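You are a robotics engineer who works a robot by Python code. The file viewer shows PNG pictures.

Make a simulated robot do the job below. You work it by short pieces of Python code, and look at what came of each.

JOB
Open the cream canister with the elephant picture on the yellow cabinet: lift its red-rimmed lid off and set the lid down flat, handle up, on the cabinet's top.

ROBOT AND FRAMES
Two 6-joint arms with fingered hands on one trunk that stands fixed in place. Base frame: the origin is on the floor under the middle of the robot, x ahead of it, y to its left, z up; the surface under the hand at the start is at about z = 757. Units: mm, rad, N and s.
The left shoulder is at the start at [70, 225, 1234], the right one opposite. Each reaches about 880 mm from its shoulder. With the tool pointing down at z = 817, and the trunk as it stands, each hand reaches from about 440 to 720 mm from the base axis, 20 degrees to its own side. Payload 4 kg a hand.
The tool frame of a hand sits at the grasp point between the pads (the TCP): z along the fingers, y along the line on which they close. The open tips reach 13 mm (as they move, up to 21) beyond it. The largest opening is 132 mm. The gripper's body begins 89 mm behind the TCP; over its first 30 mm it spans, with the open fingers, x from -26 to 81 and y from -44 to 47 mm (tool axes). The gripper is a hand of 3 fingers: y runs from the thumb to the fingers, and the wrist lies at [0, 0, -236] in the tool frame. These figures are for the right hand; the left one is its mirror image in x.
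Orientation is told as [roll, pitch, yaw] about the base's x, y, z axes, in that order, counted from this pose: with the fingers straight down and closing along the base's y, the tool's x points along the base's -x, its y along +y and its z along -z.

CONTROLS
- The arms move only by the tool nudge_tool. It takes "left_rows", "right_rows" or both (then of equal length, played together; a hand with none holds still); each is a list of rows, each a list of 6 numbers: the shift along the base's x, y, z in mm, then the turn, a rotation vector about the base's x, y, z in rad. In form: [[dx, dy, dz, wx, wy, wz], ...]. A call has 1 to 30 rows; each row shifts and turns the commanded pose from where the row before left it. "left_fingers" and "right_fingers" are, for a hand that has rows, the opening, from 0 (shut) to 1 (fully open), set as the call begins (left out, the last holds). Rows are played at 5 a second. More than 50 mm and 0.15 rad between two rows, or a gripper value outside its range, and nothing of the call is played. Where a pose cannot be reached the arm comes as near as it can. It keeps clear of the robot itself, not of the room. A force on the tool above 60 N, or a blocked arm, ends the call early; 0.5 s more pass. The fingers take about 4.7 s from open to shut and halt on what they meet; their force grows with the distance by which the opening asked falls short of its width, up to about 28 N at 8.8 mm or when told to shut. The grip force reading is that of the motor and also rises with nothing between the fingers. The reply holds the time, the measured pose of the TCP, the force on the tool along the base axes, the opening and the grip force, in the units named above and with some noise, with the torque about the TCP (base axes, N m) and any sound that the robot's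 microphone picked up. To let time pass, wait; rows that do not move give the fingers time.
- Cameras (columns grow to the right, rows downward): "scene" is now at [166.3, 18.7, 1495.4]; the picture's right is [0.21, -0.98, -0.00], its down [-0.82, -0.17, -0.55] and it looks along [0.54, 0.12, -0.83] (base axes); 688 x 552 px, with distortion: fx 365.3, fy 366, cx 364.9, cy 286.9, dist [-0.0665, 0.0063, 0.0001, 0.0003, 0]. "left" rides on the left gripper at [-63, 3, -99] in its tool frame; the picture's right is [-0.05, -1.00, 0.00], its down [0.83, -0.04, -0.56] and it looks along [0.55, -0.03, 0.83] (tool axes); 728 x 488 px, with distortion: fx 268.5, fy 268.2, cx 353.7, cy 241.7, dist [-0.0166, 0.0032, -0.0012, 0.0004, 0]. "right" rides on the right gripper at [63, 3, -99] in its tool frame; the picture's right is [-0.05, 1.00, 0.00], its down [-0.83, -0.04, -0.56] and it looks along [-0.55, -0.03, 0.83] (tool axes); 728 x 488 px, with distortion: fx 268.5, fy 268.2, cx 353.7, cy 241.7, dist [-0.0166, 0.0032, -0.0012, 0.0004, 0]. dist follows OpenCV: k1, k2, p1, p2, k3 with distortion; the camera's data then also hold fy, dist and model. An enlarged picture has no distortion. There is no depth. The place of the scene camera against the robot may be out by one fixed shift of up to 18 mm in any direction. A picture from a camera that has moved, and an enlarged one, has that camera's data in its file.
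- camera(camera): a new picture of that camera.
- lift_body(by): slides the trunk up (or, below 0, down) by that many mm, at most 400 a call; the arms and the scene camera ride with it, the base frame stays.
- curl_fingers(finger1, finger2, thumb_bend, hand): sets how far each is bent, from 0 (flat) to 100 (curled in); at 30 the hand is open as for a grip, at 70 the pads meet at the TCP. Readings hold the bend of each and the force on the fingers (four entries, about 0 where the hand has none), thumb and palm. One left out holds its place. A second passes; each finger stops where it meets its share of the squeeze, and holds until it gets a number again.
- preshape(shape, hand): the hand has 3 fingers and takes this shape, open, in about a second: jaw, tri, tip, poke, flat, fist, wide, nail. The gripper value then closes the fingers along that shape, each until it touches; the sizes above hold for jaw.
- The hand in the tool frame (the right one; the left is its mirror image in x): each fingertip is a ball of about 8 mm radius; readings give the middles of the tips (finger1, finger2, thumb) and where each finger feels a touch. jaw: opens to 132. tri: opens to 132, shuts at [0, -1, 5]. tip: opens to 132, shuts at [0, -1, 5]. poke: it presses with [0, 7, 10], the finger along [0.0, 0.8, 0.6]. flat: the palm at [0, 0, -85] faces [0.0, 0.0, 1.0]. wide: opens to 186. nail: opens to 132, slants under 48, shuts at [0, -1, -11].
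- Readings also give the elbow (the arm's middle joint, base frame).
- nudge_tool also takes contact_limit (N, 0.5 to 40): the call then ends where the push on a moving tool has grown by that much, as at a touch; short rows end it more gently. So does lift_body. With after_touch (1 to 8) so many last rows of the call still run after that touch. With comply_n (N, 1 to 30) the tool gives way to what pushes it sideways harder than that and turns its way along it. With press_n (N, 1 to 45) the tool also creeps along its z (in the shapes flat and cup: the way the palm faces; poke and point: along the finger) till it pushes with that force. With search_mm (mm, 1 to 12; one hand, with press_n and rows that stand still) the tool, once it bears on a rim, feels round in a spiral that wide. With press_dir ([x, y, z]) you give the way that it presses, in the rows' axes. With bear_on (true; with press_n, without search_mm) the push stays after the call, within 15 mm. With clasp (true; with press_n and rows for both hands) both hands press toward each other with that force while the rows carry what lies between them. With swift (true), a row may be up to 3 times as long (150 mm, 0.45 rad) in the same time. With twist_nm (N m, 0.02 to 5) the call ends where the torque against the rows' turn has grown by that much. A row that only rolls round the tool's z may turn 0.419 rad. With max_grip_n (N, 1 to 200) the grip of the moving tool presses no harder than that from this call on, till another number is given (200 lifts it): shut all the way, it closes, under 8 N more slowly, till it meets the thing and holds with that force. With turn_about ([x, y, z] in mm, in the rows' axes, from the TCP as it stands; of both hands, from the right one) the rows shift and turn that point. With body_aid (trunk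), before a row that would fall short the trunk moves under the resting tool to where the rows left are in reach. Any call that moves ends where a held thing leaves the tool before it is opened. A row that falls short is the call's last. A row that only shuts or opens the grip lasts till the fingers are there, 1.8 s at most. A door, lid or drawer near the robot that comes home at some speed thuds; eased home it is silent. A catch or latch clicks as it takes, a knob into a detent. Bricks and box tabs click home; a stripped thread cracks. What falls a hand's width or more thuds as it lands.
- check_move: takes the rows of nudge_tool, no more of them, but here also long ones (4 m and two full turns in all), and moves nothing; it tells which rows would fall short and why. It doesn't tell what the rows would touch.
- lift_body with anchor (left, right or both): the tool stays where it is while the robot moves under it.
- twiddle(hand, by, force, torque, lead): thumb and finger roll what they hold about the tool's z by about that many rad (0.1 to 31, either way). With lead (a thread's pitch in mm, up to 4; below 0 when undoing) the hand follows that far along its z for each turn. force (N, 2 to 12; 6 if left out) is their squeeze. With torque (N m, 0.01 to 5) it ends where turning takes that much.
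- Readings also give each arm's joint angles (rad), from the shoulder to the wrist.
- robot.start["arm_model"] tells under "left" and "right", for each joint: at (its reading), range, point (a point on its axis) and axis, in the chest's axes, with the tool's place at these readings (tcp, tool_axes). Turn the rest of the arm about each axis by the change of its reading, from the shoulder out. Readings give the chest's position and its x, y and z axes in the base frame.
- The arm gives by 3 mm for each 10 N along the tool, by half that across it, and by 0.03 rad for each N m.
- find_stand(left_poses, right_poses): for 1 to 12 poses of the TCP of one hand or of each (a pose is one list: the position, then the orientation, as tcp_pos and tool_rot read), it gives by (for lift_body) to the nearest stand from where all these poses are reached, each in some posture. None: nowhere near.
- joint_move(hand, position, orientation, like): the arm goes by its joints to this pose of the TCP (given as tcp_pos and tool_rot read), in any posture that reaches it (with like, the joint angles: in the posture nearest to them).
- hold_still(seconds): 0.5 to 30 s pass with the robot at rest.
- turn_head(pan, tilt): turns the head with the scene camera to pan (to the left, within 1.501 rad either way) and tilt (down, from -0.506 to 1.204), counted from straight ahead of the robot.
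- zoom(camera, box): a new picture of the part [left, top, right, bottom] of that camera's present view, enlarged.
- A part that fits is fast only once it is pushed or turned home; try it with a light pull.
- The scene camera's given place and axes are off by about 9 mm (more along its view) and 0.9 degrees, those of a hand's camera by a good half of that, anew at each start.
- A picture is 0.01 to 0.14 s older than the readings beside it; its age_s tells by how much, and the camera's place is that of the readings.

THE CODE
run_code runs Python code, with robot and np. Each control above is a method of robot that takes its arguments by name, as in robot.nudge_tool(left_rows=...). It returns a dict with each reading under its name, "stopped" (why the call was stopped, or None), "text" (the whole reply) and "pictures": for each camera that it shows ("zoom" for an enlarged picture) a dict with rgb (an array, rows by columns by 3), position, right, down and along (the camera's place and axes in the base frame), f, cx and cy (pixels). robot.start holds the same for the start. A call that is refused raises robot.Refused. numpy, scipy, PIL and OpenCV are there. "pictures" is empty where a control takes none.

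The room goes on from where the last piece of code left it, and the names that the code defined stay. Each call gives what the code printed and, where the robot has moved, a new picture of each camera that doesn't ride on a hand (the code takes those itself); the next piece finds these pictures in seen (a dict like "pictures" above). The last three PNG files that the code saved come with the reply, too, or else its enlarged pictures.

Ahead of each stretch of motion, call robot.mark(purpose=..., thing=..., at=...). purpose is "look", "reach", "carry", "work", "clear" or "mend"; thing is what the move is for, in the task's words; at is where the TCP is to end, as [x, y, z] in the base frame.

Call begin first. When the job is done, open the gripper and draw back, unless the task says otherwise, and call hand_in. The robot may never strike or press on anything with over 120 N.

Request:
begin()

```text
The code runs in /workdir/runs/start0.
time: 0.0
left_tcp_pos: [454.7, 426.6, 1131.6]
left_tool_rot: [0.007, 0.05, -0.009]
left_ft_force: [0.2, 0.6, -0.5]
left_torque: [0.01, 0.0, -0.03]
left_finger_gap: 131.5
left_grasp_force: 0.1
left_shape: jaw
left_bend: [30.0, 30.0, 30.0]
left_finger forces: [0.0, 0.1, 0.1, 0.0, 0.0, 0.1]
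left_fingertips: [[-11.8, 73.4, 4.9], [12.2, 74.4, 4.9], [0.0, -74.6, 3.6]]
left_joint angles: [2.998, 0.801, 0.0, 1.805, -0.843, -1.299, 1.737]
left_elbow: [131.7, 456.5, 1449.9]
right_tcp_pos: [624.1, -64.6, 1080.3]
right_tool_rot: [0.014, 0.022, -0.043]
right_ft_force: [-0.1, -0.3, 0.8]
right_torque: [-0.01, -0.04, 0.06]
right_finger_gap: 132.0
right_grasp_force: 0.1
right_shape: jaw
right_bend: [30.0, 30.0, 30.0]
right_finger forces: [0.0, 0.1, 0.0, 0.0, 0.0, 0.0]
right_fingertips: [[11.7, 73.9, 4.6], [-12.6, 74.1, 4.8], [0.8, -75.1, 4.0]]
right_joint angles: [2.365, -0.344, 0.0, 1.194, 0.281, -1.154, -1.398]
right_elbow: [304.0, -113.9, 1427.2]
trunk travel left (down, up): [-767.0, 73.0]
chest position: [23.7, -0.0, 1233.4]
chest axes: [[0.9998, -0.0001, -0.0196], [0.0001, 1.0, -0.0002], [0.0196, 0.0002, 0.9998]]
head pan, tilt: [0.208, 0.967]
at 0 s; pictures: scene
```

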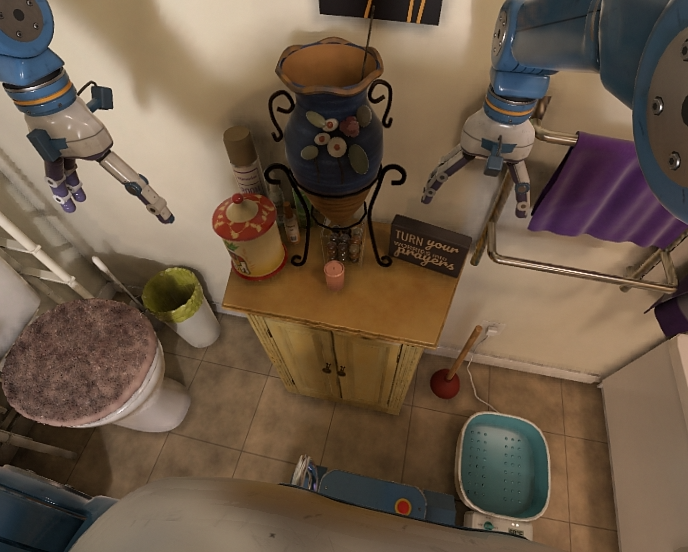

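```python
from PIL import Image
import cv2
print(robot.start.keys())
print(robot.start['arm_model'])
s=robot.start['pictures']['scene']
print({k:v for k,v in s.items() if k!='rgb'})
z=robot.zoom(camera='scene',box=[190,170,320,300])
z1=z['pictures']['zoom']; print({k:v for k,v in z1.items() if k!='rgb'}, z1['rgb'].shape)
Image.fromarray(z1['rgb']).save('z1.png')
z=robot.zoom(camera='scene',box=[200,120,490,360])
z2=z['pictures']['zoom']; print({k:v for k,v in z2.items() if k!='rgb'})
Image.fromarray(z2['rgb']).save('z2.png')
l=robot.camera(camera='left'); L0=l['pictures']['left']; print({k:v for k,v in L0.items() if k!='rgb'})
Image.fromarray(L0['rgb']).save('l0.png')
```

```text
dict_keys(['stopped', 'text', 'time', 'left_tcp_pos', 'left_tool_rot', 'left_ft_force', 'left_torque', 'left_finger_gap', 'left_grasp_force', 'left_shape', 'left_bend', 'left_finger forces', 'left_fingertips', 'left_joint angles', 'left_elbow', 'right_tcp_pos', 'right_tool_rot', 'right_ft_force', 'right_torque', 'right_finger_gap', 'right_grasp_force', 'right_shape', 'right_bend', 'right_finger forces', 'right_fingertips', 'right_joint angles', 'right_elbow', 'trunk travel left (down, up)', 'chest position', 'chest axes', 'head pan, tilt', 'pictures', 'arm_model'])
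{'left': {'at': [2.99778, 0.80163, 0.0, 1.80502, -0.84352, -1.29922, 1.73625], 'range': [[-1.15192, 2.96706], [-0.40143, 2.56563], [0.0, 0.0], [0.03491, 2.51327], [-2.86234, 2.86234], [-2.00713, 2.00713], [-3.00197, 3.00197]], 'point': [[45.8, 154.8, 1.3], [45.8, 224.8, 1.3], [54.2, 294.3, 68.1], [103.4, 456.5, 220.2], [208.9, 460.6, 211.0], [412.9, 424.6, 150.4], [412.2, 425.0, 95.4]], 'axis': [[0.0, -1.0, -0.0002], [-0.9923, 0.0, 0.1239], [0.0, 0.0, 0.0], [-0.089, 0.6957, -0.7128], [-0.9452, 0.1667, 0.2807], [-0.1755, -0.9845, -0.0062], [0.0117, -0.0084, 0.9999]], 'slides': [False, False, False, False, False, False, False], 'tcp': [410.1, 426.6, -85.9], 'tool_axes': [[-0.9999, 0.0108, 0.0118], [0.0109, 0.9999, 0.0083], [-0.0117, 0.0084, -0.9999]]}, 'right': {'at': [2.36562, -0.34418, 0.0, 1.19363, 0.2803, -1.15366, -1.39801], 'range': [[-1.15192, 2.96706], [-0.40143, 2.56563], [0.0, 0.0], [0.03491, 2.51327], [-2.86234, 2.86234], [-2.00713, 2.00713], [-3.00197, 3.00197]], 'point': [[45.8, -155.2, 1.2], [45.8, -225.2, 1.2], [108.4, -192.5, 67.5], [276.1, -116.4, 201.5], [378.9, -94.3, 188.9], [576.2, -67.5, 105.6], [577.3, -66.8, 50.6]], 'axis': [[0.0, -1.0, -0.0002], [0.7273, 0.0001, -0.6863], [0.0, 0.0, 0.0], [-0.2316, 0.9414, -0.2452], [0.9141, 0.1243, -0.386], [0.1305, -0.9914, -0.0103], [0.0193, 0.0129, -0.9997]], 'slides': [False, False, False, False, False, False, False], 'tcp': [580.8, -64.5, -130.7], 'tool_axes': [[-0.9989, 0.0421, -0.0188], [0.0418, 0.999, 0.0137], [0.0193, 0.0129, -0.9997]]}}
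{'position': array([ 166.3,   18.7, 1495.4]), 'right': array([ 0.2068, -0.9784, -0.0039]), 'down': array([-0.8165, -0.1704, -0.5516]), 'along': array([ 0.539 ,  0.1172, -0.8341]), 'f': 365.3, 'cx': 364.9, 'cy': 286.9, 'fy': 366.0, 'dist': array([-0.0665,  0.0063,  0.0001,  0.0003,  0.    ]), 'model': 'radial', 'age_s': 0.05}
{'position': array([ 166.3,   18.7, 1495.4]), 'right': array([ 0.2068, -0.9784, -0.0039]), 'down': array([-0.8165, -0.1704, -0.5516]), 'along': array([ 0.539 ,  0.1172, -0.8341]), 'f': 1509.2, 'cx': 806.4, 'cy': 493.0, 'age_s': 0.05} (548, 688, 3)
{'position': array([ 166.3,   18.7, 1495.4]), 'right': array([ 0.2068, -0.9784, -0.0039]), 'down': array([-0.8165, -0.1704, -0.5516]), 'along': array([ 0.539 ,  0.1172, -0.8341]), 'f': 814.7, 'cx': 390.6, 'cy': 382.2, 'age_s': 0.05}
{'position': array([ 522.6,  427.7, 1226.2]), 'right': array([ 0.0384, -0.9992, -0.0111]), 'down': array([-0.8018, -0.0375,  0.5965]), 'along': array([-0.5963, -0.014 , -0.8025]), 'f': 268.5, 'cx': 353.7, 'cy': 241.7, 'fy': 268.2, 'dist': array([-0.0166,  0.0032, -0.0012,  0.0004,  0.    ]), 'model': 'radial', 'age_s': 0.047}
at 0 s; pictures: z1.png, z2.png, l0.png
```

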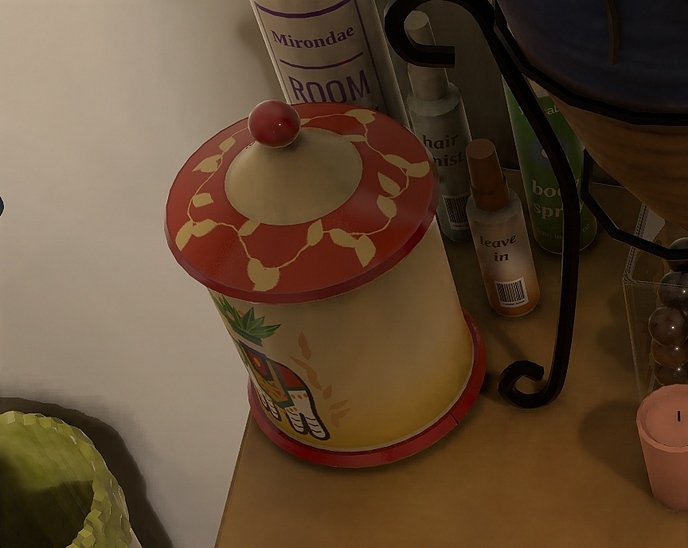

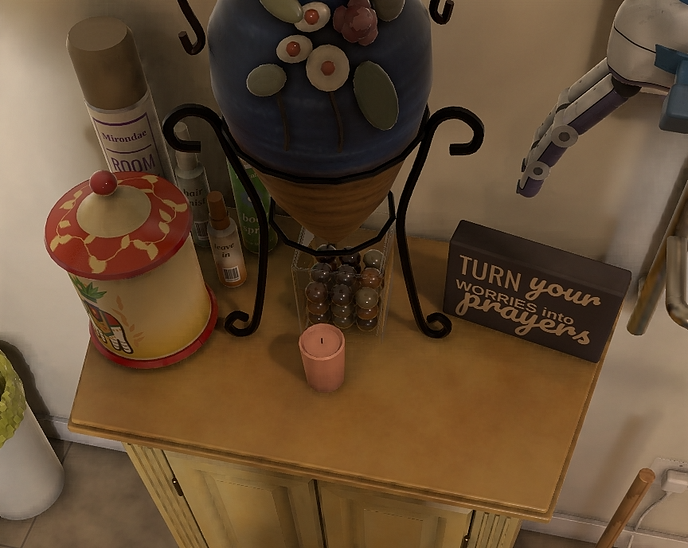

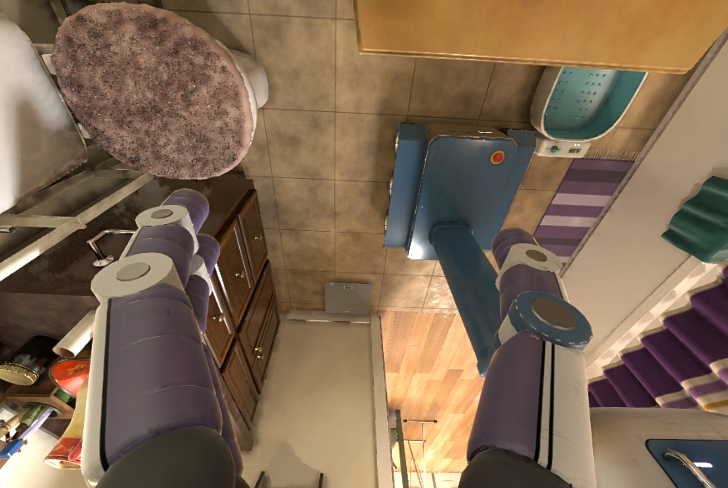

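```python
r=robot.camera(camera='right'); R0=r['pictures']['right']; print({k:v for k,v in R0.items() if k!='rgb'})
Image.fromarray(R0['rgb']).save('r0.png')
def ray(c,u,v):
    K=np.array([[c['f'],0,c['cx']],[0,c.get('fy',c['f']),c['cy']],[0,0,1]])
    d=np.array(c.get('dist',np.zeros(5)),float)
    p=cv2.undistortPoints(np.array([[[u,v]]],float),K,d)[0,0]
    w=p[0]*np.array(c['right'])+p[1]*np.array(c['down'])+np.array(c['along'])
    return np.array(c['position'],float),w/np.linalg.norm(w)
def onz(c,u,v,z):
    o,w=ray(c,u,v); return o+w*(z-o[2])/w[2]
def proj(c,P):
    P=np.atleast_2d(np.array(P,float))-np.array(c['position'])
    Q=np.stack([P@np.array(c['right']),P@np.array(c['down']),P@np.array(c['along'])],1)
    K=np.array([[c['f'],0,c['cx']],[0,c.get('fy',c['f']),c['cy']],[0,0,1]])
    d=np.array(c.get('dist',np.zeros(5)),float)
    return cv2.projectPoints(Q,np.zeros(3),np.zeros(3),K,d)[0][:,0]
def tri(obs):
    A=np.zeros((3,3));b=np.zeros(3)
    rs=[ray(*o) for o in obs]
    for o,w in rs:
        M=np.eye(3)-np.outer(w,w);A+=M;b+=M@o
    P=np.linalg.solve(A,b)
    return P,[np.linalg.norm(np.cross(P-o,w)) for o,w in rs]
np.set_printoptions(precision=3,suppress=True)
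for n,p in dict(fl=(68,424),fr=(553,513),br=(614,285),candle=(325,385),footL=(237,335),footR=(437,336),sign1=(443,312),sign2=(598,362)).items():
    print(n,onz(z2,*p,757))
print(onz(L0,358,50,757),onz(L0,690,69,757))
```

```text
{'position': array([ 563.4,  -59.5, 1180.5]), 'right': array([0.0939, 0.9955, 0.0108]), 'down': array([ 0.8388, -0.085 ,  0.5377]), 'along': array([ 0.5361, -0.0414, -0.8431]), 'f': 268.5, 'cx': 353.7, 'cy': 241.7, 'fy': 268.2, 'dist': array([-0.0166,  0.0032, -0.0012,  0.0004,  0.    ]), 'model': 'radial', 'age_s': 0.04}
fl [522.455 444.04  757.   ]
fr [525.437 -65.412 757.   ]
br [ 831.53  -106.797  757.   ]
candle [625.362 191.35  757.   ]
footL [670.585 305.742 757.   ]
footR [715.317  84.113 757.   ]
sign1 [750.638  83.41  757.   ]
sign2 [716.35  -96.048 757.   ]
[515.115 426.576 757.   ] [513.419 -63.604 757.   ]
at 0 s; pictures: r0.png
```

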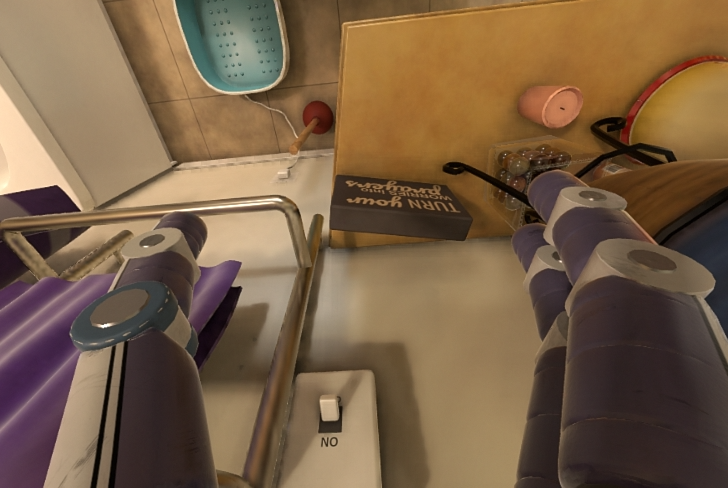

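```python
print(tri([(z2,553,513),(R0,343,24),(L0,690,69)]))
print(tri([(R0,343,24),(L0,690,69)]))
print(tri([(z2,68,424),(L0,358,50)]))
print('candle wick',tri([(z2,322,342),(R0,564,106)]))
print('footR',tri([(z2,437,330),(R0,452,168)]))
print(onz(R0,343,24,757),onz(R0,330,247,757))
zz=robot.zoom(camera='scene',box=[205,180,295,250])['pictures']['zoom']; z3=zz
Image.fromarray(z3['rgb']).resize((1376,1096),Image.LANCZOS).save('z3.png')
print({k:v for k,v in z3.items() if k!='rgb'})
zr=robot.zoom(camera='right',box=[500,0,728,200])['pictures']['zoom']
Image.fromarray(zr['rgb']).save('zr.png')
print({k:v for k,v in zr.items() if k!='rgb'})
Image.fromarray(z1['rgb']).resize((1376,1096),Image.LANCZOS).save('z1b.png')
```

```text
(array([516.032, -62.502, 763.631]), [np.float64(5.862646609836219), np.float64(2.5757303466703854), np.float64(4.767976569896706)])
(array([513.138, -63.493, 757.166]), [np.float64(0.2868719837864462), np.float64(0.28687198378643297)])
(array([513.28 , 428.537, 780.576]), [np.float64(2.918158144438346), np.float64(2.9181581444382783)])
candle wick (array([621.111, 185.981, 839.259]), [np.float64(2.470063278662248), np.float64(2.470063278662287)])
footR (array([700.735,  81.422, 785.19 ]), [np.float64(2.0380930385231433), np.float64(2.0380930385230545)])
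[512.831 -63.522 757.   ] [ 840.034 -126.056  757.   ]
{'position': array([ 166.3,   18.7, 1495.4]), 'right': array([ 0.207, -0.978, -0.004]), 'down': array([-0.817, -0.17 , -0.552]), 'along': array([ 0.539,  0.117, -0.834]), 'f': 2704.8, 'cx': 1207.1, 'cy': 813.2, 'age_s': 0.05}
{'position': array([ 563.4,  -59.5, 1180.5]), 'right': array([0.094, 0.996, 0.011]), 'down': array([ 0.839, -0.085,  0.538]), 'along': array([ 0.536, -0.041, -0.843]), 'f': 639.9, 'cx': -185.1, 'cy': 584.9, 'age_s': 0.04}
at 0 s; pictures: z3.png, zr.png, z1b.png
```

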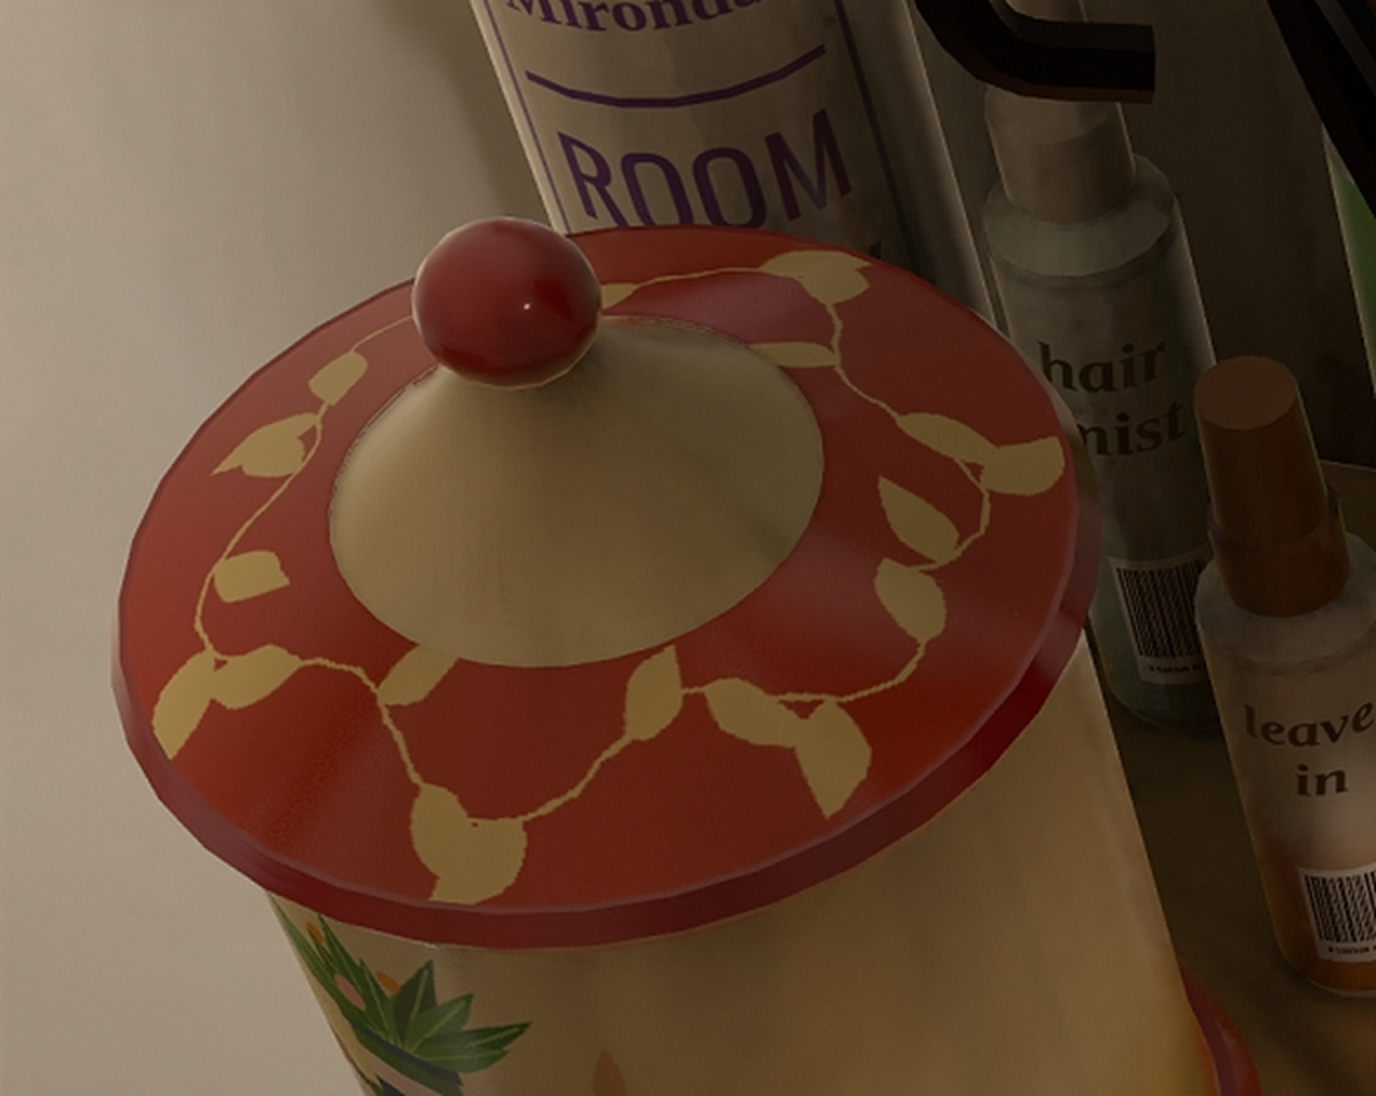

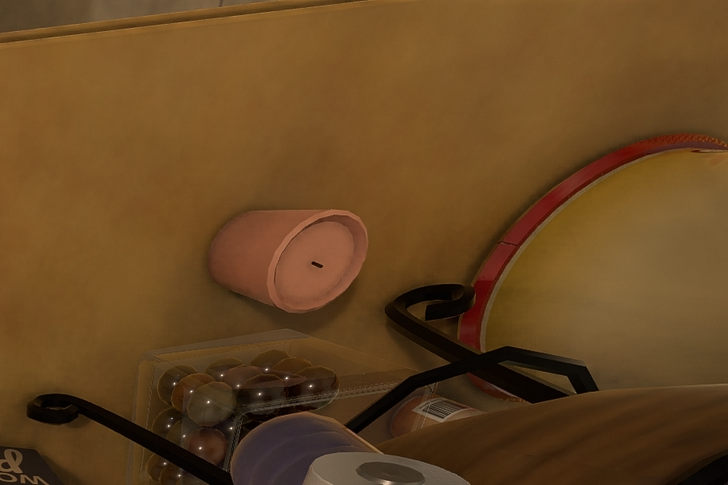

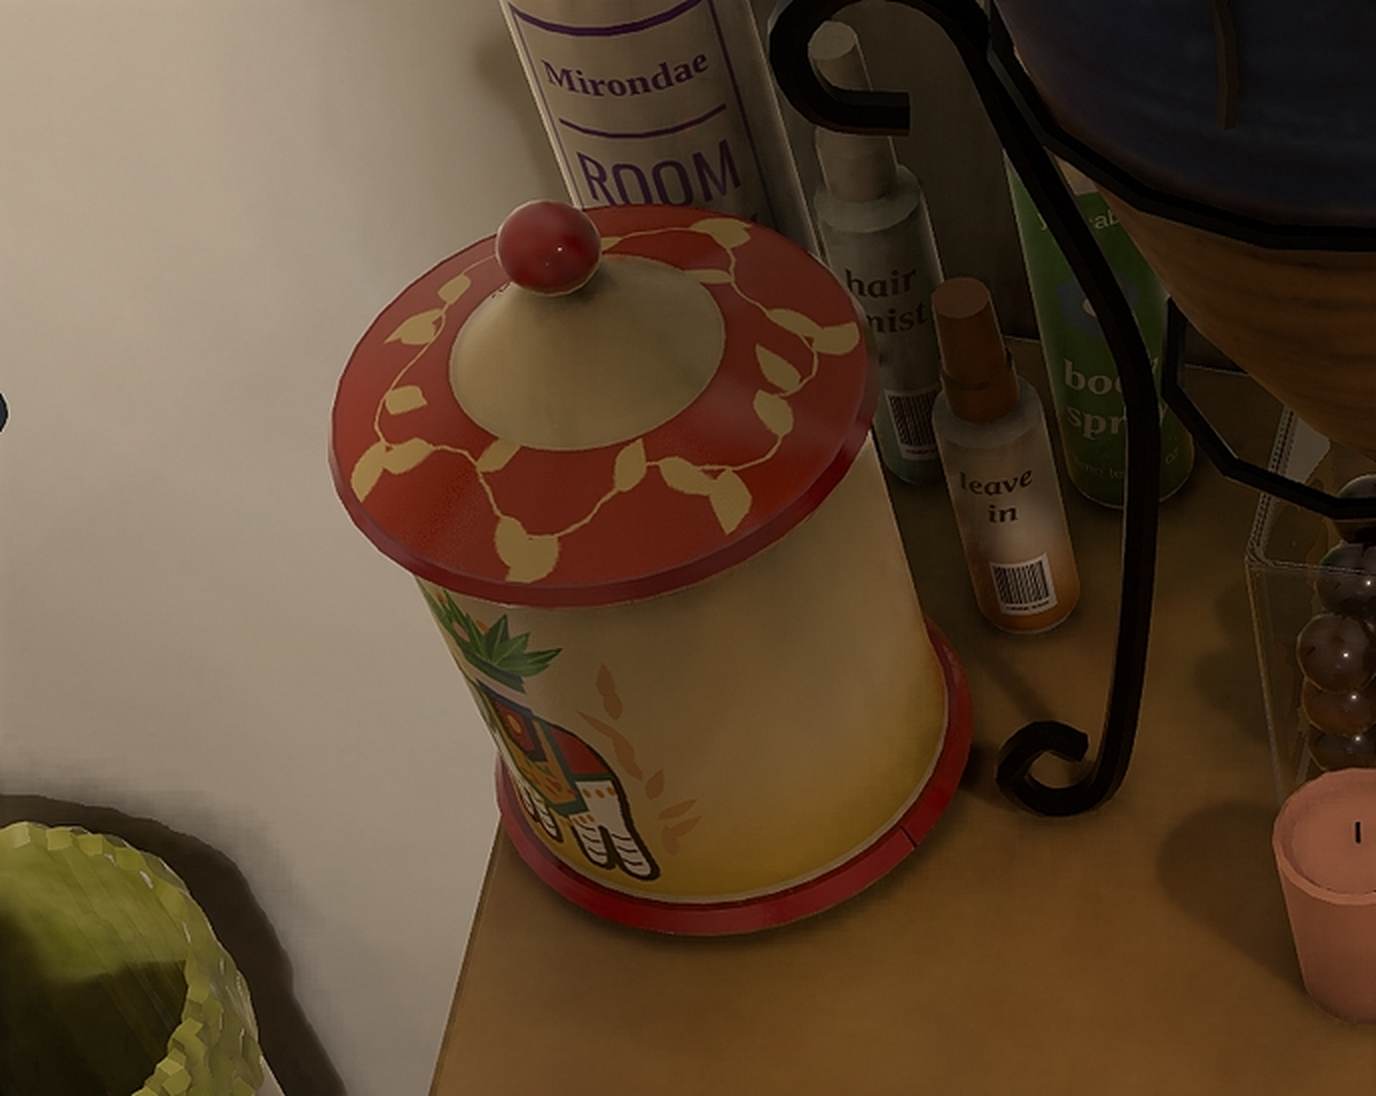

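```python
from scipy.optimize import least_squares
def fitc(c,pts,z):
    P=np.array([onz(c,u,v,z) for u,v in pts])[:,:2]
    f=lambda p: np.linalg.norm(P-p[:2],axis=1)-p[2]
    r=least_squares(f,[*P.mean(0),60]); return r.x,np.abs(r.fun).max()
base=np.array([(498,805),(520,853),(580,910),(650,932),(720,936),(800,918),(860,888),(915,848),(955,790),(971,730)])/2
print('base',fitc(z1,base,757), fitc(z1,base,775))
baseR=[(458,340),(470,285),(498,240),(540,198),(600,159),(660,137),(468,380)]
print('baseR',fitc(zr,baseR,757))
rim=np.array([(119,620),(135,535),(220,410),(310,335),(400,285),(680,225),(800,238),(910,275),(1000,335),(1055,410),(1077,500),(1062,590),(1015,680),(940,760),(840,830),(710,885),(570,910),(440,902),(320,870),(220,818),(150,730)])/2
inner=np.array([(330,520),(350,445),(410,385),(650,318),(740,340),(805,395),(824,460),(800,540),(740,600),(650,648),(540,667),(440,652),(365,605)])/2
for z in (880,900,910,920,930,940,950,960):
    print(z,fitc(z3,rim,z),fitc(z3,inner,z))
for z in (950,960,970,980,990,1000):
    P=onz(z3,507/2,303/2,z);print(P, np.linalg.norm(P-z3['position']))
o,w1=ray(z3,413/2,300/2);o,w2=ray(z3,602/2,300/2);print(np.arccos(w1@w2))
o,w1=ray(z3,507/2,217/2);o,w2=ray(z3,507/2,389/2);print(np.arccos(w1@w2))
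```

```text
base (array([676.42 , 407.544,  72.703]), np.float64(0.591128699331847)) (array([663.984, 398.065,  70.931]), np.float64(0.5767187363581172))
baseR (array([661.741, 410.603,  72.272]), np.float64(1.03444237624133))
880 (array([704.175, 426.057,  74.054]), np.float64(1.2404388281663188)) (array([716.583, 435.376,  38.769]), np.float64(0.6346453809962256))
900 (array([686.694, 412.819,  71.647]), np.float64(1.2001255744576724)) (array([698.699, 421.834,  37.509]), np.float64(0.6140199217129023))
910 (array([677.954, 406.199,  70.444]), np.float64(1.1799689474904085)) (array([689.757, 415.063,  36.879]), np.float64(0.6037071920489154))
920 (array([669.214, 399.58 ,  69.241]), np.float64(1.1598123203291095)) (array([680.815, 408.292,  36.249]), np.float64(0.5933944624708474))
930 (array([660.474, 392.96 ,  68.037]), np.float64(1.1396556931662474)) (array([671.873, 401.522,  35.619]), np.float64(0.5830817329054412))
940 (array([651.733, 386.341,  66.834]), np.float64(1.1194990661254849)) (array([662.931, 394.751,  34.99 ]), np.float64(0.5727690032698831))
950 (array([642.993, 379.722,  65.631]), np.float64(1.0993424391932507)) (array([653.989, 387.98 ,  34.36 ]), np.float64(0.5624562736136767))
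960 (array([634.253, 373.102,  64.427]), np.float64(1.0791858123614162)) (array([645.048, 381.209,  33.73 ]), np.float64(0.5521435439013302))
[686.733 412.503 950.   ] 850.524548429309
[677.19  405.283 960.   ] 834.930038923821
[667.648 398.062 970.   ] 819.3355294183332
[658.106 390.842 980.   ] 803.7410199128453
[648.564 383.621 990.   ] 788.1465104073574
[ 639.021  376.401 1000.   ] 772.5520009018695
0.03037365906342515
0.02846953412514055
at 0 s; pictures: none, as the robot has not moved
```

```python
from scipy.spatial.transform import Rotation as Rot
R_base=np.diag([-1.,1,-1])
def Rtool(rpy): return Rot.from_euler('xyz',rpy).as_matrix()@R_base
def tips(st,h): return np.array(st[h+'_tcp_pos'])+np.array(st[h+'_fingertips'])@Rtool(st[h+'_tool_rot']).T
st=robot.start
def draw(c,Ps,name,rad=None,sc=1):
    im=cv2.resize(np.ascontiguousarray(c['rgb']),None,fx=sc,fy=sc,interpolation=cv2.INTER_CUBIC)
    for P in Ps:
        p=(proj(c,P)[0]+.5)*sc-.5
        rr=2 if rad is None else int(sc*rad*c['f']/((np.array(P)-c['position'])@c['along']))
        cv2.circle(im,(int(round(p[0])),int(round(p[1]))),rr,(0,255,0),1)
    Image.fromarray(im).save(name)
za=robot.zoom(camera='scene',box=[10,70,200,240])['pictures']['zoom']
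zb=robot.zoom(camera='scene',box=[405,110,555,230])['pictures']['zoom']
zc=robot.zoom(camera='scene',box=[200,20,430,300])['pictures']['zoom']
draw(za,tips(st,'left'),'za.png',8,2);draw(zb,tips(st,'right'),'zb.png',8,2);draw(zc,[],'zc.png',sc=2)
print(tips(st,'left'),tips(st,'right'))
```

```text
[[ 466.926  499.925 1126.63 ]
 [ 442.967  501.141 1127.836]
 [ 453.823  352.032 1127.483]] [[ 615.514    9.795 1076.993]
 [ 639.791    8.953 1076.262]
 [ 619.964 -139.528 1075.268]]
at 0 s; pictures: za.png, zb.png, zc.png
```

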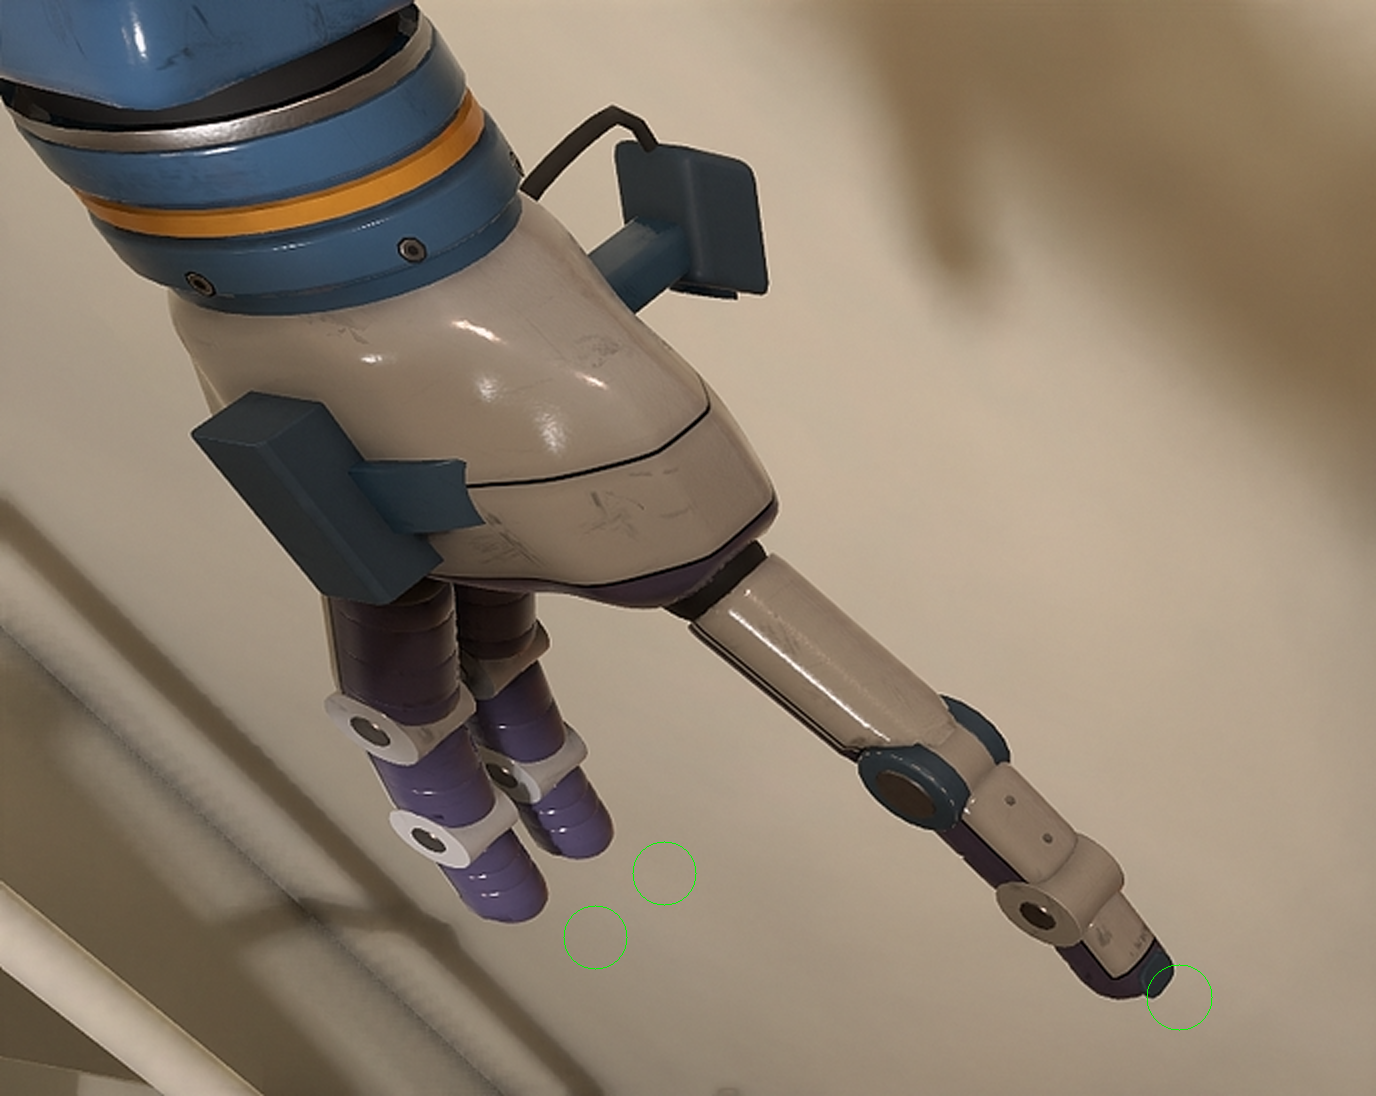

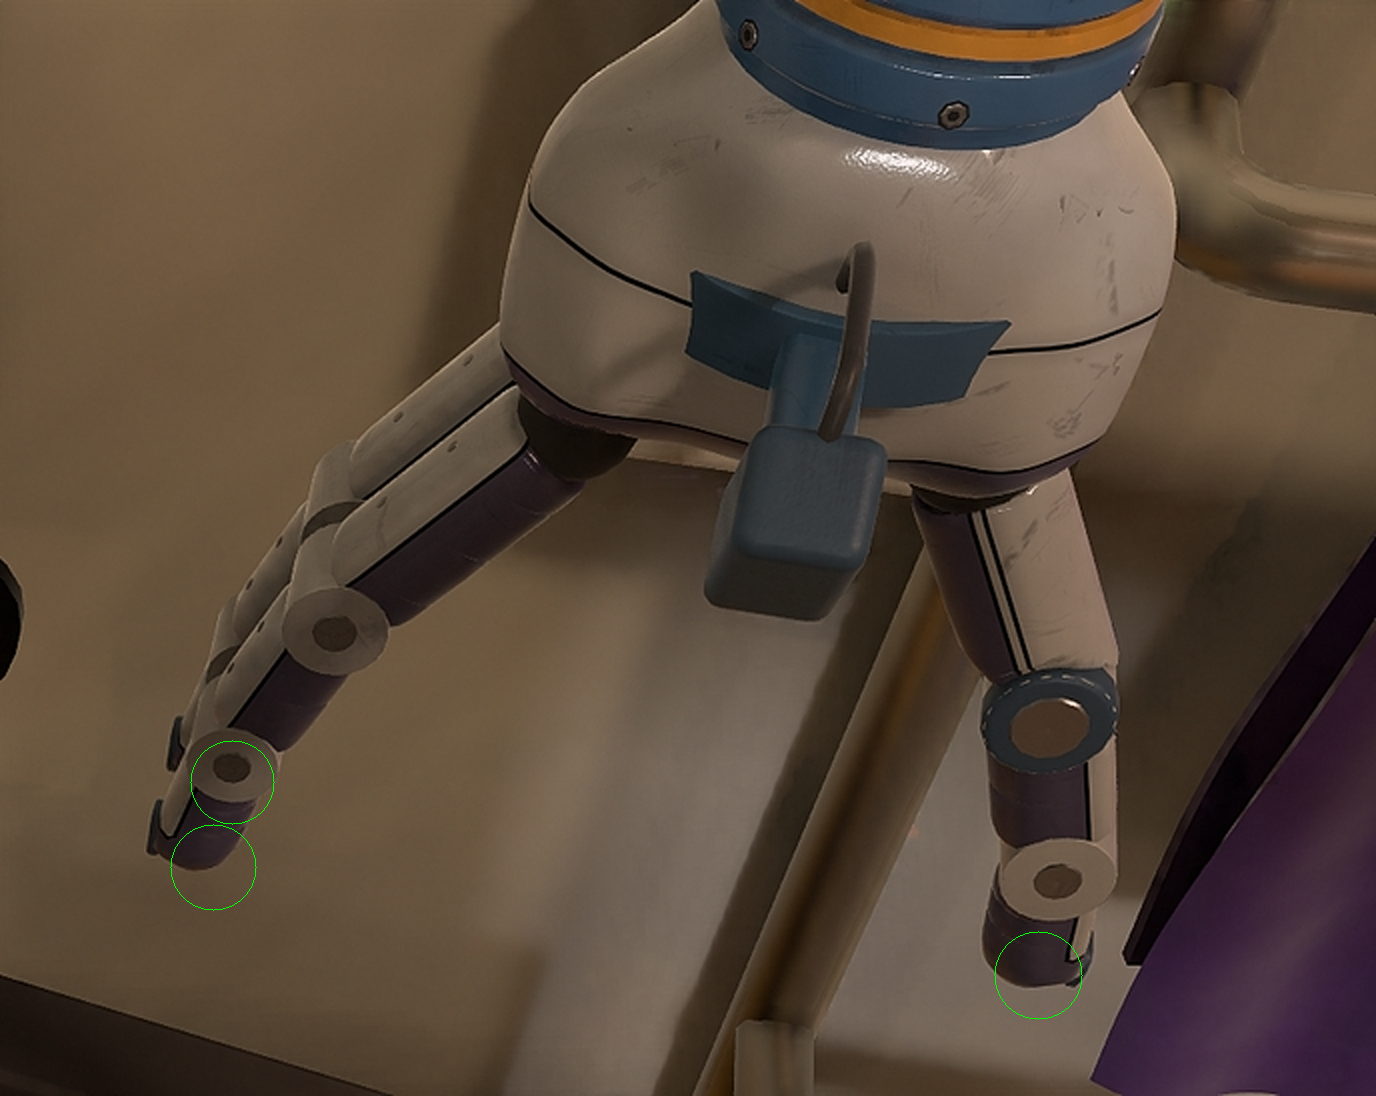

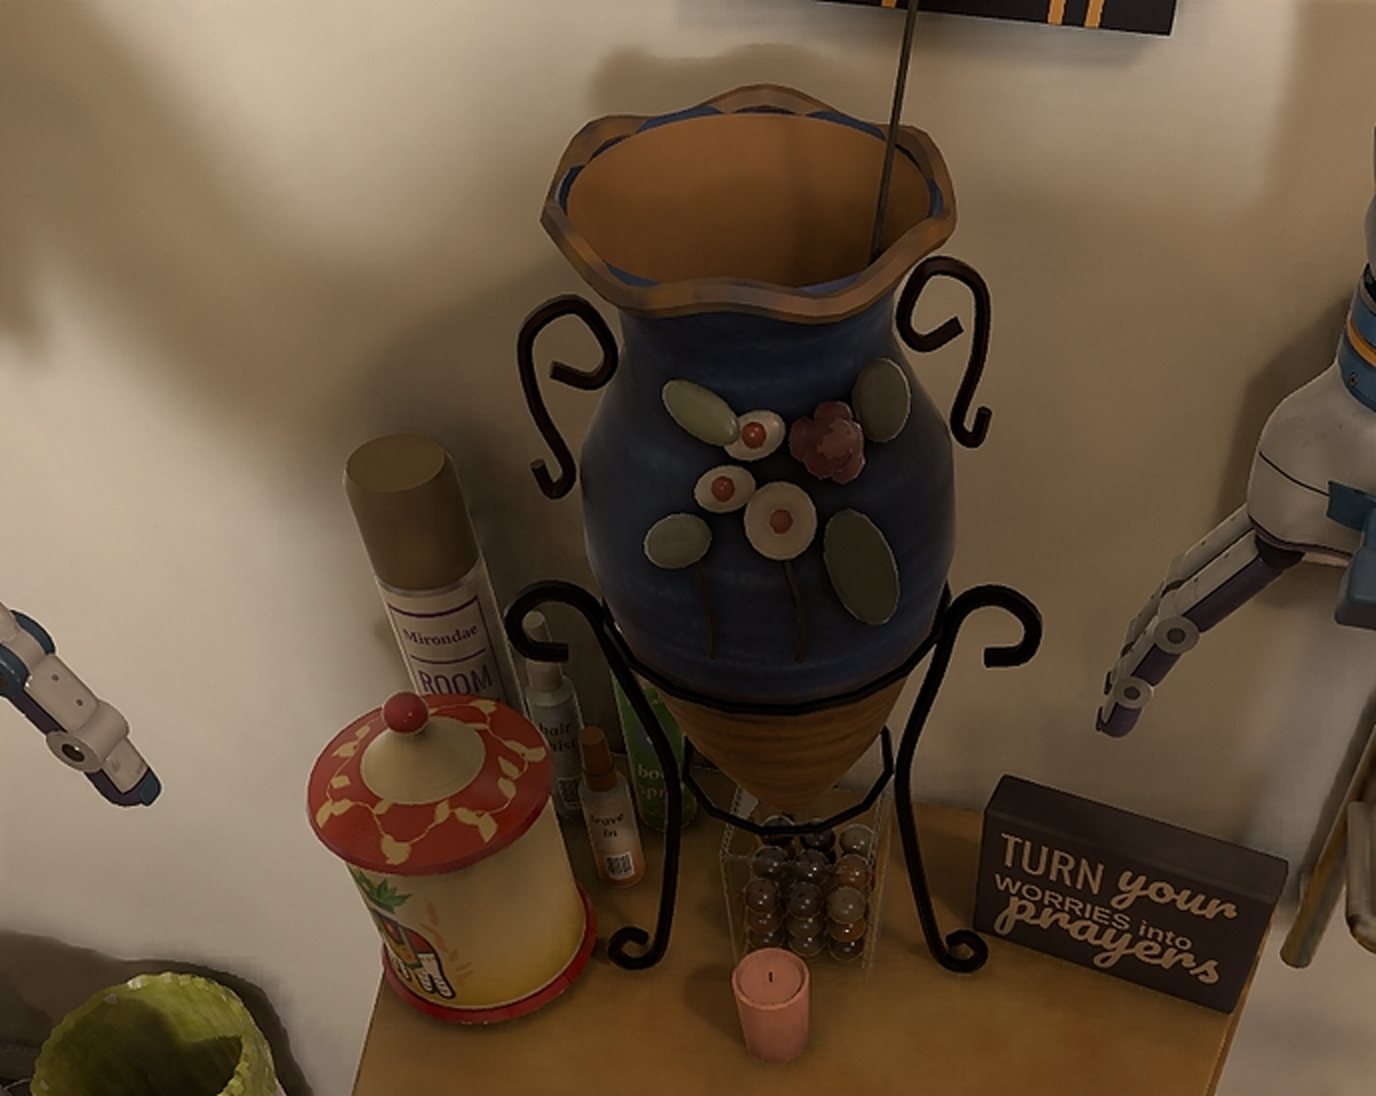

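```python
def corr(c,e):
    # e: shift and rotvec in the camera's own axes
    A=np.stack([c['right'],c['down'],c['along']],1).astype(float)
    B=A@Rot.from_rotvec(e[3:]).as_matrix()
    d=dict(c);d['position']=np.array(c['position'])+A@e[:3];d['right'],d['down'],d['along']=B.T
    return d
TL=tips(st,'left');TR=tips(st,'right')
known=[('s',za,TL[0],(578/2,826/2)),('s',za,TL[1],(513/2,889/2)),('s',za,TL[2],(1128/2,965/2)),('s',zb,TR[0],(198/2,830/2)),('s',zb,TR[2],(1035/2,945/2))]
pts={'fr':[('s',z2,(553,513)),('r',R0,(343,24)),('l',L0,(690,69))],
 'fl':[('s',z2,(68,424)),('l',L0,(358,50))],
 'wick':[('s',z2,(322,339)),('r',zr,(321,266))],
 'seam':[('s',z1,(909/2,838/2)),('r',zr,(508,244))]}
def bundle(known,pts,zfix):
    names=list(pts)
    P0=np.concatenate([tri([(c,*p) for k,c,p in pts[n]])[0] for n in names])
    def res(x):
        E=dict(s=x[:6],l=x[6:12],r=x[12:18]);out=[]
        out+=list(x[:3]/[8,8,10])+list(x[3:6]/0.01)
        for k in 'lr': out+=list(E[k][:3]/3)+list(E[k][3:]/0.0055)
        for k,c,P,p in known:
            o,w=ray(corr(c,E[k]),*p); out+=list(np.cross(P-o,w)/2.0)
        for i,n in enumerate(names):
            P=x[18+3*i:21+3*i]
            for k,c,p in pts[n]:
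                o,w=ray(corr(c,E[k]),*p); out+=list(np.cross(P-o,w)/(0.3+0.002*np.linalg.norm(P-o)))
            if n in zfix: out.append((P[2]-zfix[n])/3)
        return np.array(out)
    r=least_squares(res,np.concatenate([np.zeros(18),P0]),x_scale=np.r_[np.tile([1,1,1,.001,.001,.001],3),np.ones(len(P0))])
    x=r.x
    return dict(s=x[:6],l=x[6:12],r=x[12:18]),{n:x[18+3*i:21+3*i] for i,n in enumerate(names)},r
E,PP,r=bundle(known,pts,{'fr':757,'fl':757});print(E,PP,r.cost)
Z1,Z2,Z3,ZC=[corr(c,E['s']) for c in (z1,z2,z3,zc)]
print('base',fitc(Z1,base,757),fitc(corr(zr,E['r']),baseR,757))
for z in (900,910,920,930): print(z,fitc(Z3,rim,z),fitc(Z3,inner,z))
for z in (950,960,970): print(onz(Z3,507/2,303/2,z))
for n,p in dict(fl=(68,424),fr=(553,513),br=(614,285),l2=(90,340),candle=(325,380),footL=(237,335),footR=(437,336),sign1=(443,312),sign2=(598,362),back=(425,240)).items():
    print(n,onz(Z2,*p,757))
vr=np.array([(543,215),(600,118),(765,87),(920,130),(957,215),(830,322),(650,312)])/2
for z in (1150,1200,1250):print('vase rim',z,fitc(ZC,vr,z))
ring=np.array([(612,630),(660,680),(740,708),(810,710),(900,672),(940,620)])/2
for z in (950,980,1010):print('ring',z,fitc(ZC,ring,z))
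for z in (950,980,1010):print('curlL',onz(ZC,510/2,620/2,z),'curlR',onz(ZC,1040/2,625/2,z),'can',onz(ZC,395/2,462/2,z))
for z in (1100,1150,1200):print('handleL',onz(ZC,520/2,350/2,z),onz(ZC,990/2,310/2,z))
```

```text
{'s': array([-0.993,  1.541, 13.122, -0.006,  0.01 , -0.003]), 'l': array([ 0.203,  0.293, -2.588,  0.002,  0.005,  0.   ]), 'r': array([-3.019,  0.343,  3.998, -0.004, -0.004, -0.006])} {'fr': array([517.526, -69.752, 758.713]), 'fl': array([517.31, 424.81, 757.94]), 'wick': array([625.786, 180.817, 831.566]), 'seam': array([633.586, 320.389, 775.819])} 9.05755115421658
base (array([668.002, 390.62 ,  70.868]), np.float64(0.7057861232409692)) (array([662.549, 398.426,  71.317]), np.float64(1.0602637176431102))
900 (array([675.258, 394.583,  69.08 ]), np.float64(0.8345303534066346)) (array([686.832, 403.259,  36.166]), np.float64(0.4629323064019104))
910 (array([666.633, 388.181,  67.896]), np.float64(0.8202308815597235)) (array([678.008, 396.709,  35.546]), np.float64(0.4550000755219159))
920 (array([658.008, 381.779,  66.713]), np.float64(0.8059314097747858)) (array([669.185, 390.158,  34.927]), np.float64(0.44706784462327676))
930 (array([649.383, 375.377,  65.529]), np.float64(0.7916319381269119)) (array([660.362, 383.607,  34.307]), np.float64(0.43913561376708543))
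[674.061 393.833 950.   ]
[664.651 386.845 960.   ]
[655.24  379.857 970.   ]
fl [517.802 426.557 757.   ]
fr [521.665 -71.226 757.   ]
br [ 821.784 -112.843  757.   ]
l2 [622.422 447.147 757.   ]
candle [624.957 181.737 757.   ]
footL [662.48  291.448 757.   ]
footR [707.089  74.949 757.   ]
sign1 [741.592  74.127 757.   ]
sign2 [ 708.953 -101.943  757.   ]
back [845.055 113.791 757.   ]
vase rim 1150 (array([861.602, 230.165, 111.637]), np.float64(10.411761339420153))
vase rim 1200 (array([758.233, 198.808,  94.906]), np.float64(8.851288676590912))
vase rim 1250 (array([654.865, 167.451,  78.174]), np.float64(7.290815984212756))
ring 950 (array([815.576, 217.1  ,  99.609]), np.float64(1.7304172538775902))
ring 980 (array([779.389, 206.072,  94.009]), np.float64(1.6331316081283802))
ring 1010 (array([743.201, 195.044,  88.409]), np.float64(1.5358459581808148))
curlL [759.478 364.258 950.   ] curlR [820.648  59.75  950.   ] can [889.004 490.412 950.   ]
curlL [726.444 344.957 980.   ] curlR [784.176  57.568 980.   ] can [848.688 464.019 980.   ]
curlL [ 693.411  325.655 1010.   ] curlR [ 747.703   55.387 1010.   ] can [ 808.373  437.625 1010.   ]
handleL [ 788.173  334.107 1100.   ] [ 875.548  109.185 1100.   ]
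handleL [ 707.849  293.289 1150.   ] [ 783.835   97.684 1150.   ]
handleL [ 627.524  252.472 1200.   ] [ 692.122   86.183 1200.   ]
at 0 s; pictures: none, as the robot has not moved
```

```python
S0=corr(s,E['s']);RR=corr(R0,E['r'])
print('rack',tri([(S0,492,257),(RR,288,205)]))
def rows_path(wps,rot=np.zeros(3),n=None,step=28):
    from scipy.interpolate import CubicSpline
    wps=np.array(wps,float)
    d=np.r_[0,np.cumsum(np.linalg.norm(np.diff(wps,axis=0),axis=1))]
    cs=CubicSpline(d,wps,bc_type='natural')
    if n is None: n=max(3,int(np.ceil(1.5*d[-1]/step)),int(np.ceil(1.5*np.linalg.norm(rot)/0.13)))
    t=np.linspace(0,1,n+1);u=3*t**2-2*t**3
    P=cs(u*d[-1])
    return [[*map(float,dp),*map(float,np.array(rot)*du)] for dp,du in zip(np.diff(P,axis=0),np.diff(u))]
def rot_to(cur,tgt): return (Rot.from_euler('xyz',tgt)*Rot.from_euler('xyz',cur).inv()).as_rotvec()
def show(r,h='left'):
    print('t',r['time'],'stopped',r['stopped'])
    for k in r:
        if k.startswith(h+'_'): print(' ',k,r[k])
print(robot.find_stand(left_poses=[[666,389,962,0,0,0],[666,389,1010,0,0,0],[540,250,980,0,0,-0.5],[600,55,810,0,0,-0.8]])['text'])
lr=rows_path([st['left_tcp_pos'],[620,415,1050]],rot_to(st['left_tool_rot'],[0,0,0]),n=14)
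rr=rows_path([st['right_tcp_pos'],[520,-220,1090]],n=14)
print(robot.check_move(left_rows=lr,right_rows=rr)['text'])
print(robot.check_move(left_rows=lr+[[46,-26,-50,0,0,0],[0,0,-38,0,0,0],[0,0,40,0,0,0],[-120,-60,0,0,0,-.3],[0,-200,-50,0,0,-.5],[54,-74,-142,0,0,0]],right_rows=rr+[[0]*6]*6)['text'])
```

```text
rack (array([ 703.665, -156.886,  861.345]), [np.float64(1.9404594307457268), np.float64(1.940459430745675)])
by: None
every row is in reach
left fingertips at the last pose, as now bent (base frame): [[631.0, 489.0, 1045.0], [607.0, 489.0, 1045.0], [619.0, 340.0, 1046.0]]
right fingertips at the last pose, as now bent (base frame): [[509.0, -145.0, 1086.0], [533.0, -146.0, 1085.0], [515.0, -295.0, 1085.0]]
left hand would fall short: row 19, 20 (row 19: the arm would meet the robot's body; short by 7.0 mm and 0.017 rad; another posture of the arm reaches the last pose; with body_aid the robot looks for a place from which the rows are in reach)
left fingertips at the last pose, as now bent (base frame): [[660.0, 98.0, 805.0], [644.0, 115.0, 805.0], [545.0, 3.0, 806.0]]
right fingertips at the last pose, as now bent (base frame): [[509.0, -145.0, 1086.0], [533.0, -146.0, 1085.0], [515.0, -295.0, 1085.0]]
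at 0 s; pictures: scene
```

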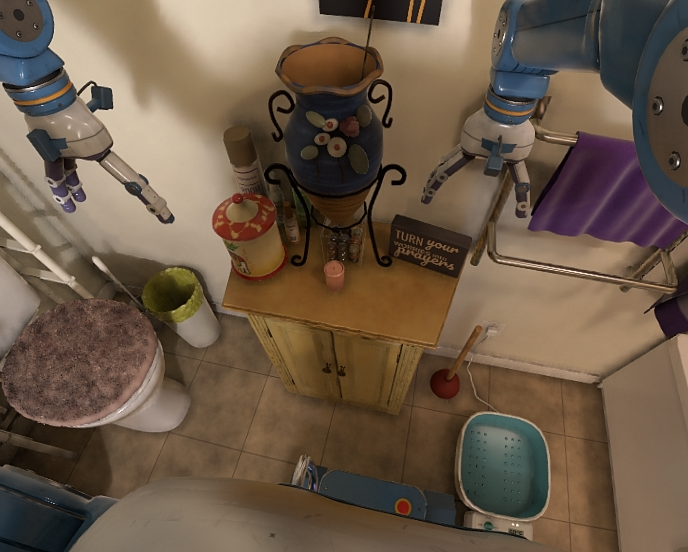

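```python
for p in ([666,389,962,0,0,0],[666,389,1010,0,0,0],[540,250,980,0,0,-0.5],[600,55,810,0,0,-0.8],[600,70,810,0,0,-0.8],[600,85,810,0,0,-0.8],[600,100,810,0,0,0],[600,130,810,0,0,0],[580,280,810,0,0,0],[600,70,900,0,0,0]):
    print(p,robot.find_stand(left_poses=[p])['text'])
p0=np.array([620,415,1050.])
def test(wps,yaw=0):
    d=np.diff(np.array([p0]+wps,float),axis=0)
    rows=[[*map(float,x),0,0,yaw/len(d)] for x in d]
    return robot.check_move(left_rows=lr+rows,right_rows=rr+[[0]*6]*len(rows))['text'].split('\n')[0]
for y in (55,70,85,100,120):
    print(y,test([[560,330,1000],[560,200,940],[595,y,900],[595,y,850],[595,y,810]]))
```

```text
[666, 389, 962, 0, 0, 0] by: None
[666, 389, 1010, 0, 0, 0] by: None
[540, 250, 980, 0, 0, -0.5] by: 0.0
[600, 55, 810, 0, 0, -0.8] by: 0.0
[600, 70, 810, 0, 0, -0.8] by: 0.0
[600, 85, 810, 0, 0, -0.8] by: -100.0
[600, 100, 810, 0, 0, 0] by: -100.0
[600, 130, 810, 0, 0, 0] by: -200.0
[580, 280, 810, 0, 0, 0] by: -200.0
[600, 70, 900, 0, 0, 0] by: None
55 left hand would fall short: row 17, 18 (row 17: the arm would meet the robot's body; short by 39.0 mm and 0.0 rad; another posture of the arm reaches the last pose; with body_aid the robot looks for a place from which the rows are in reach)
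70 left hand would fall short: row 17 (row 17: the arm would meet the robot's body; short by 19.0 mm and 0.0 rad; another posture of the arm reaches the last pose; with body_aid the robot looks for a place from which the rows are in reach)
85 every row is in reach
100 every row is in reach
120 every row is in reach
at 0 s; pictures: scene
```

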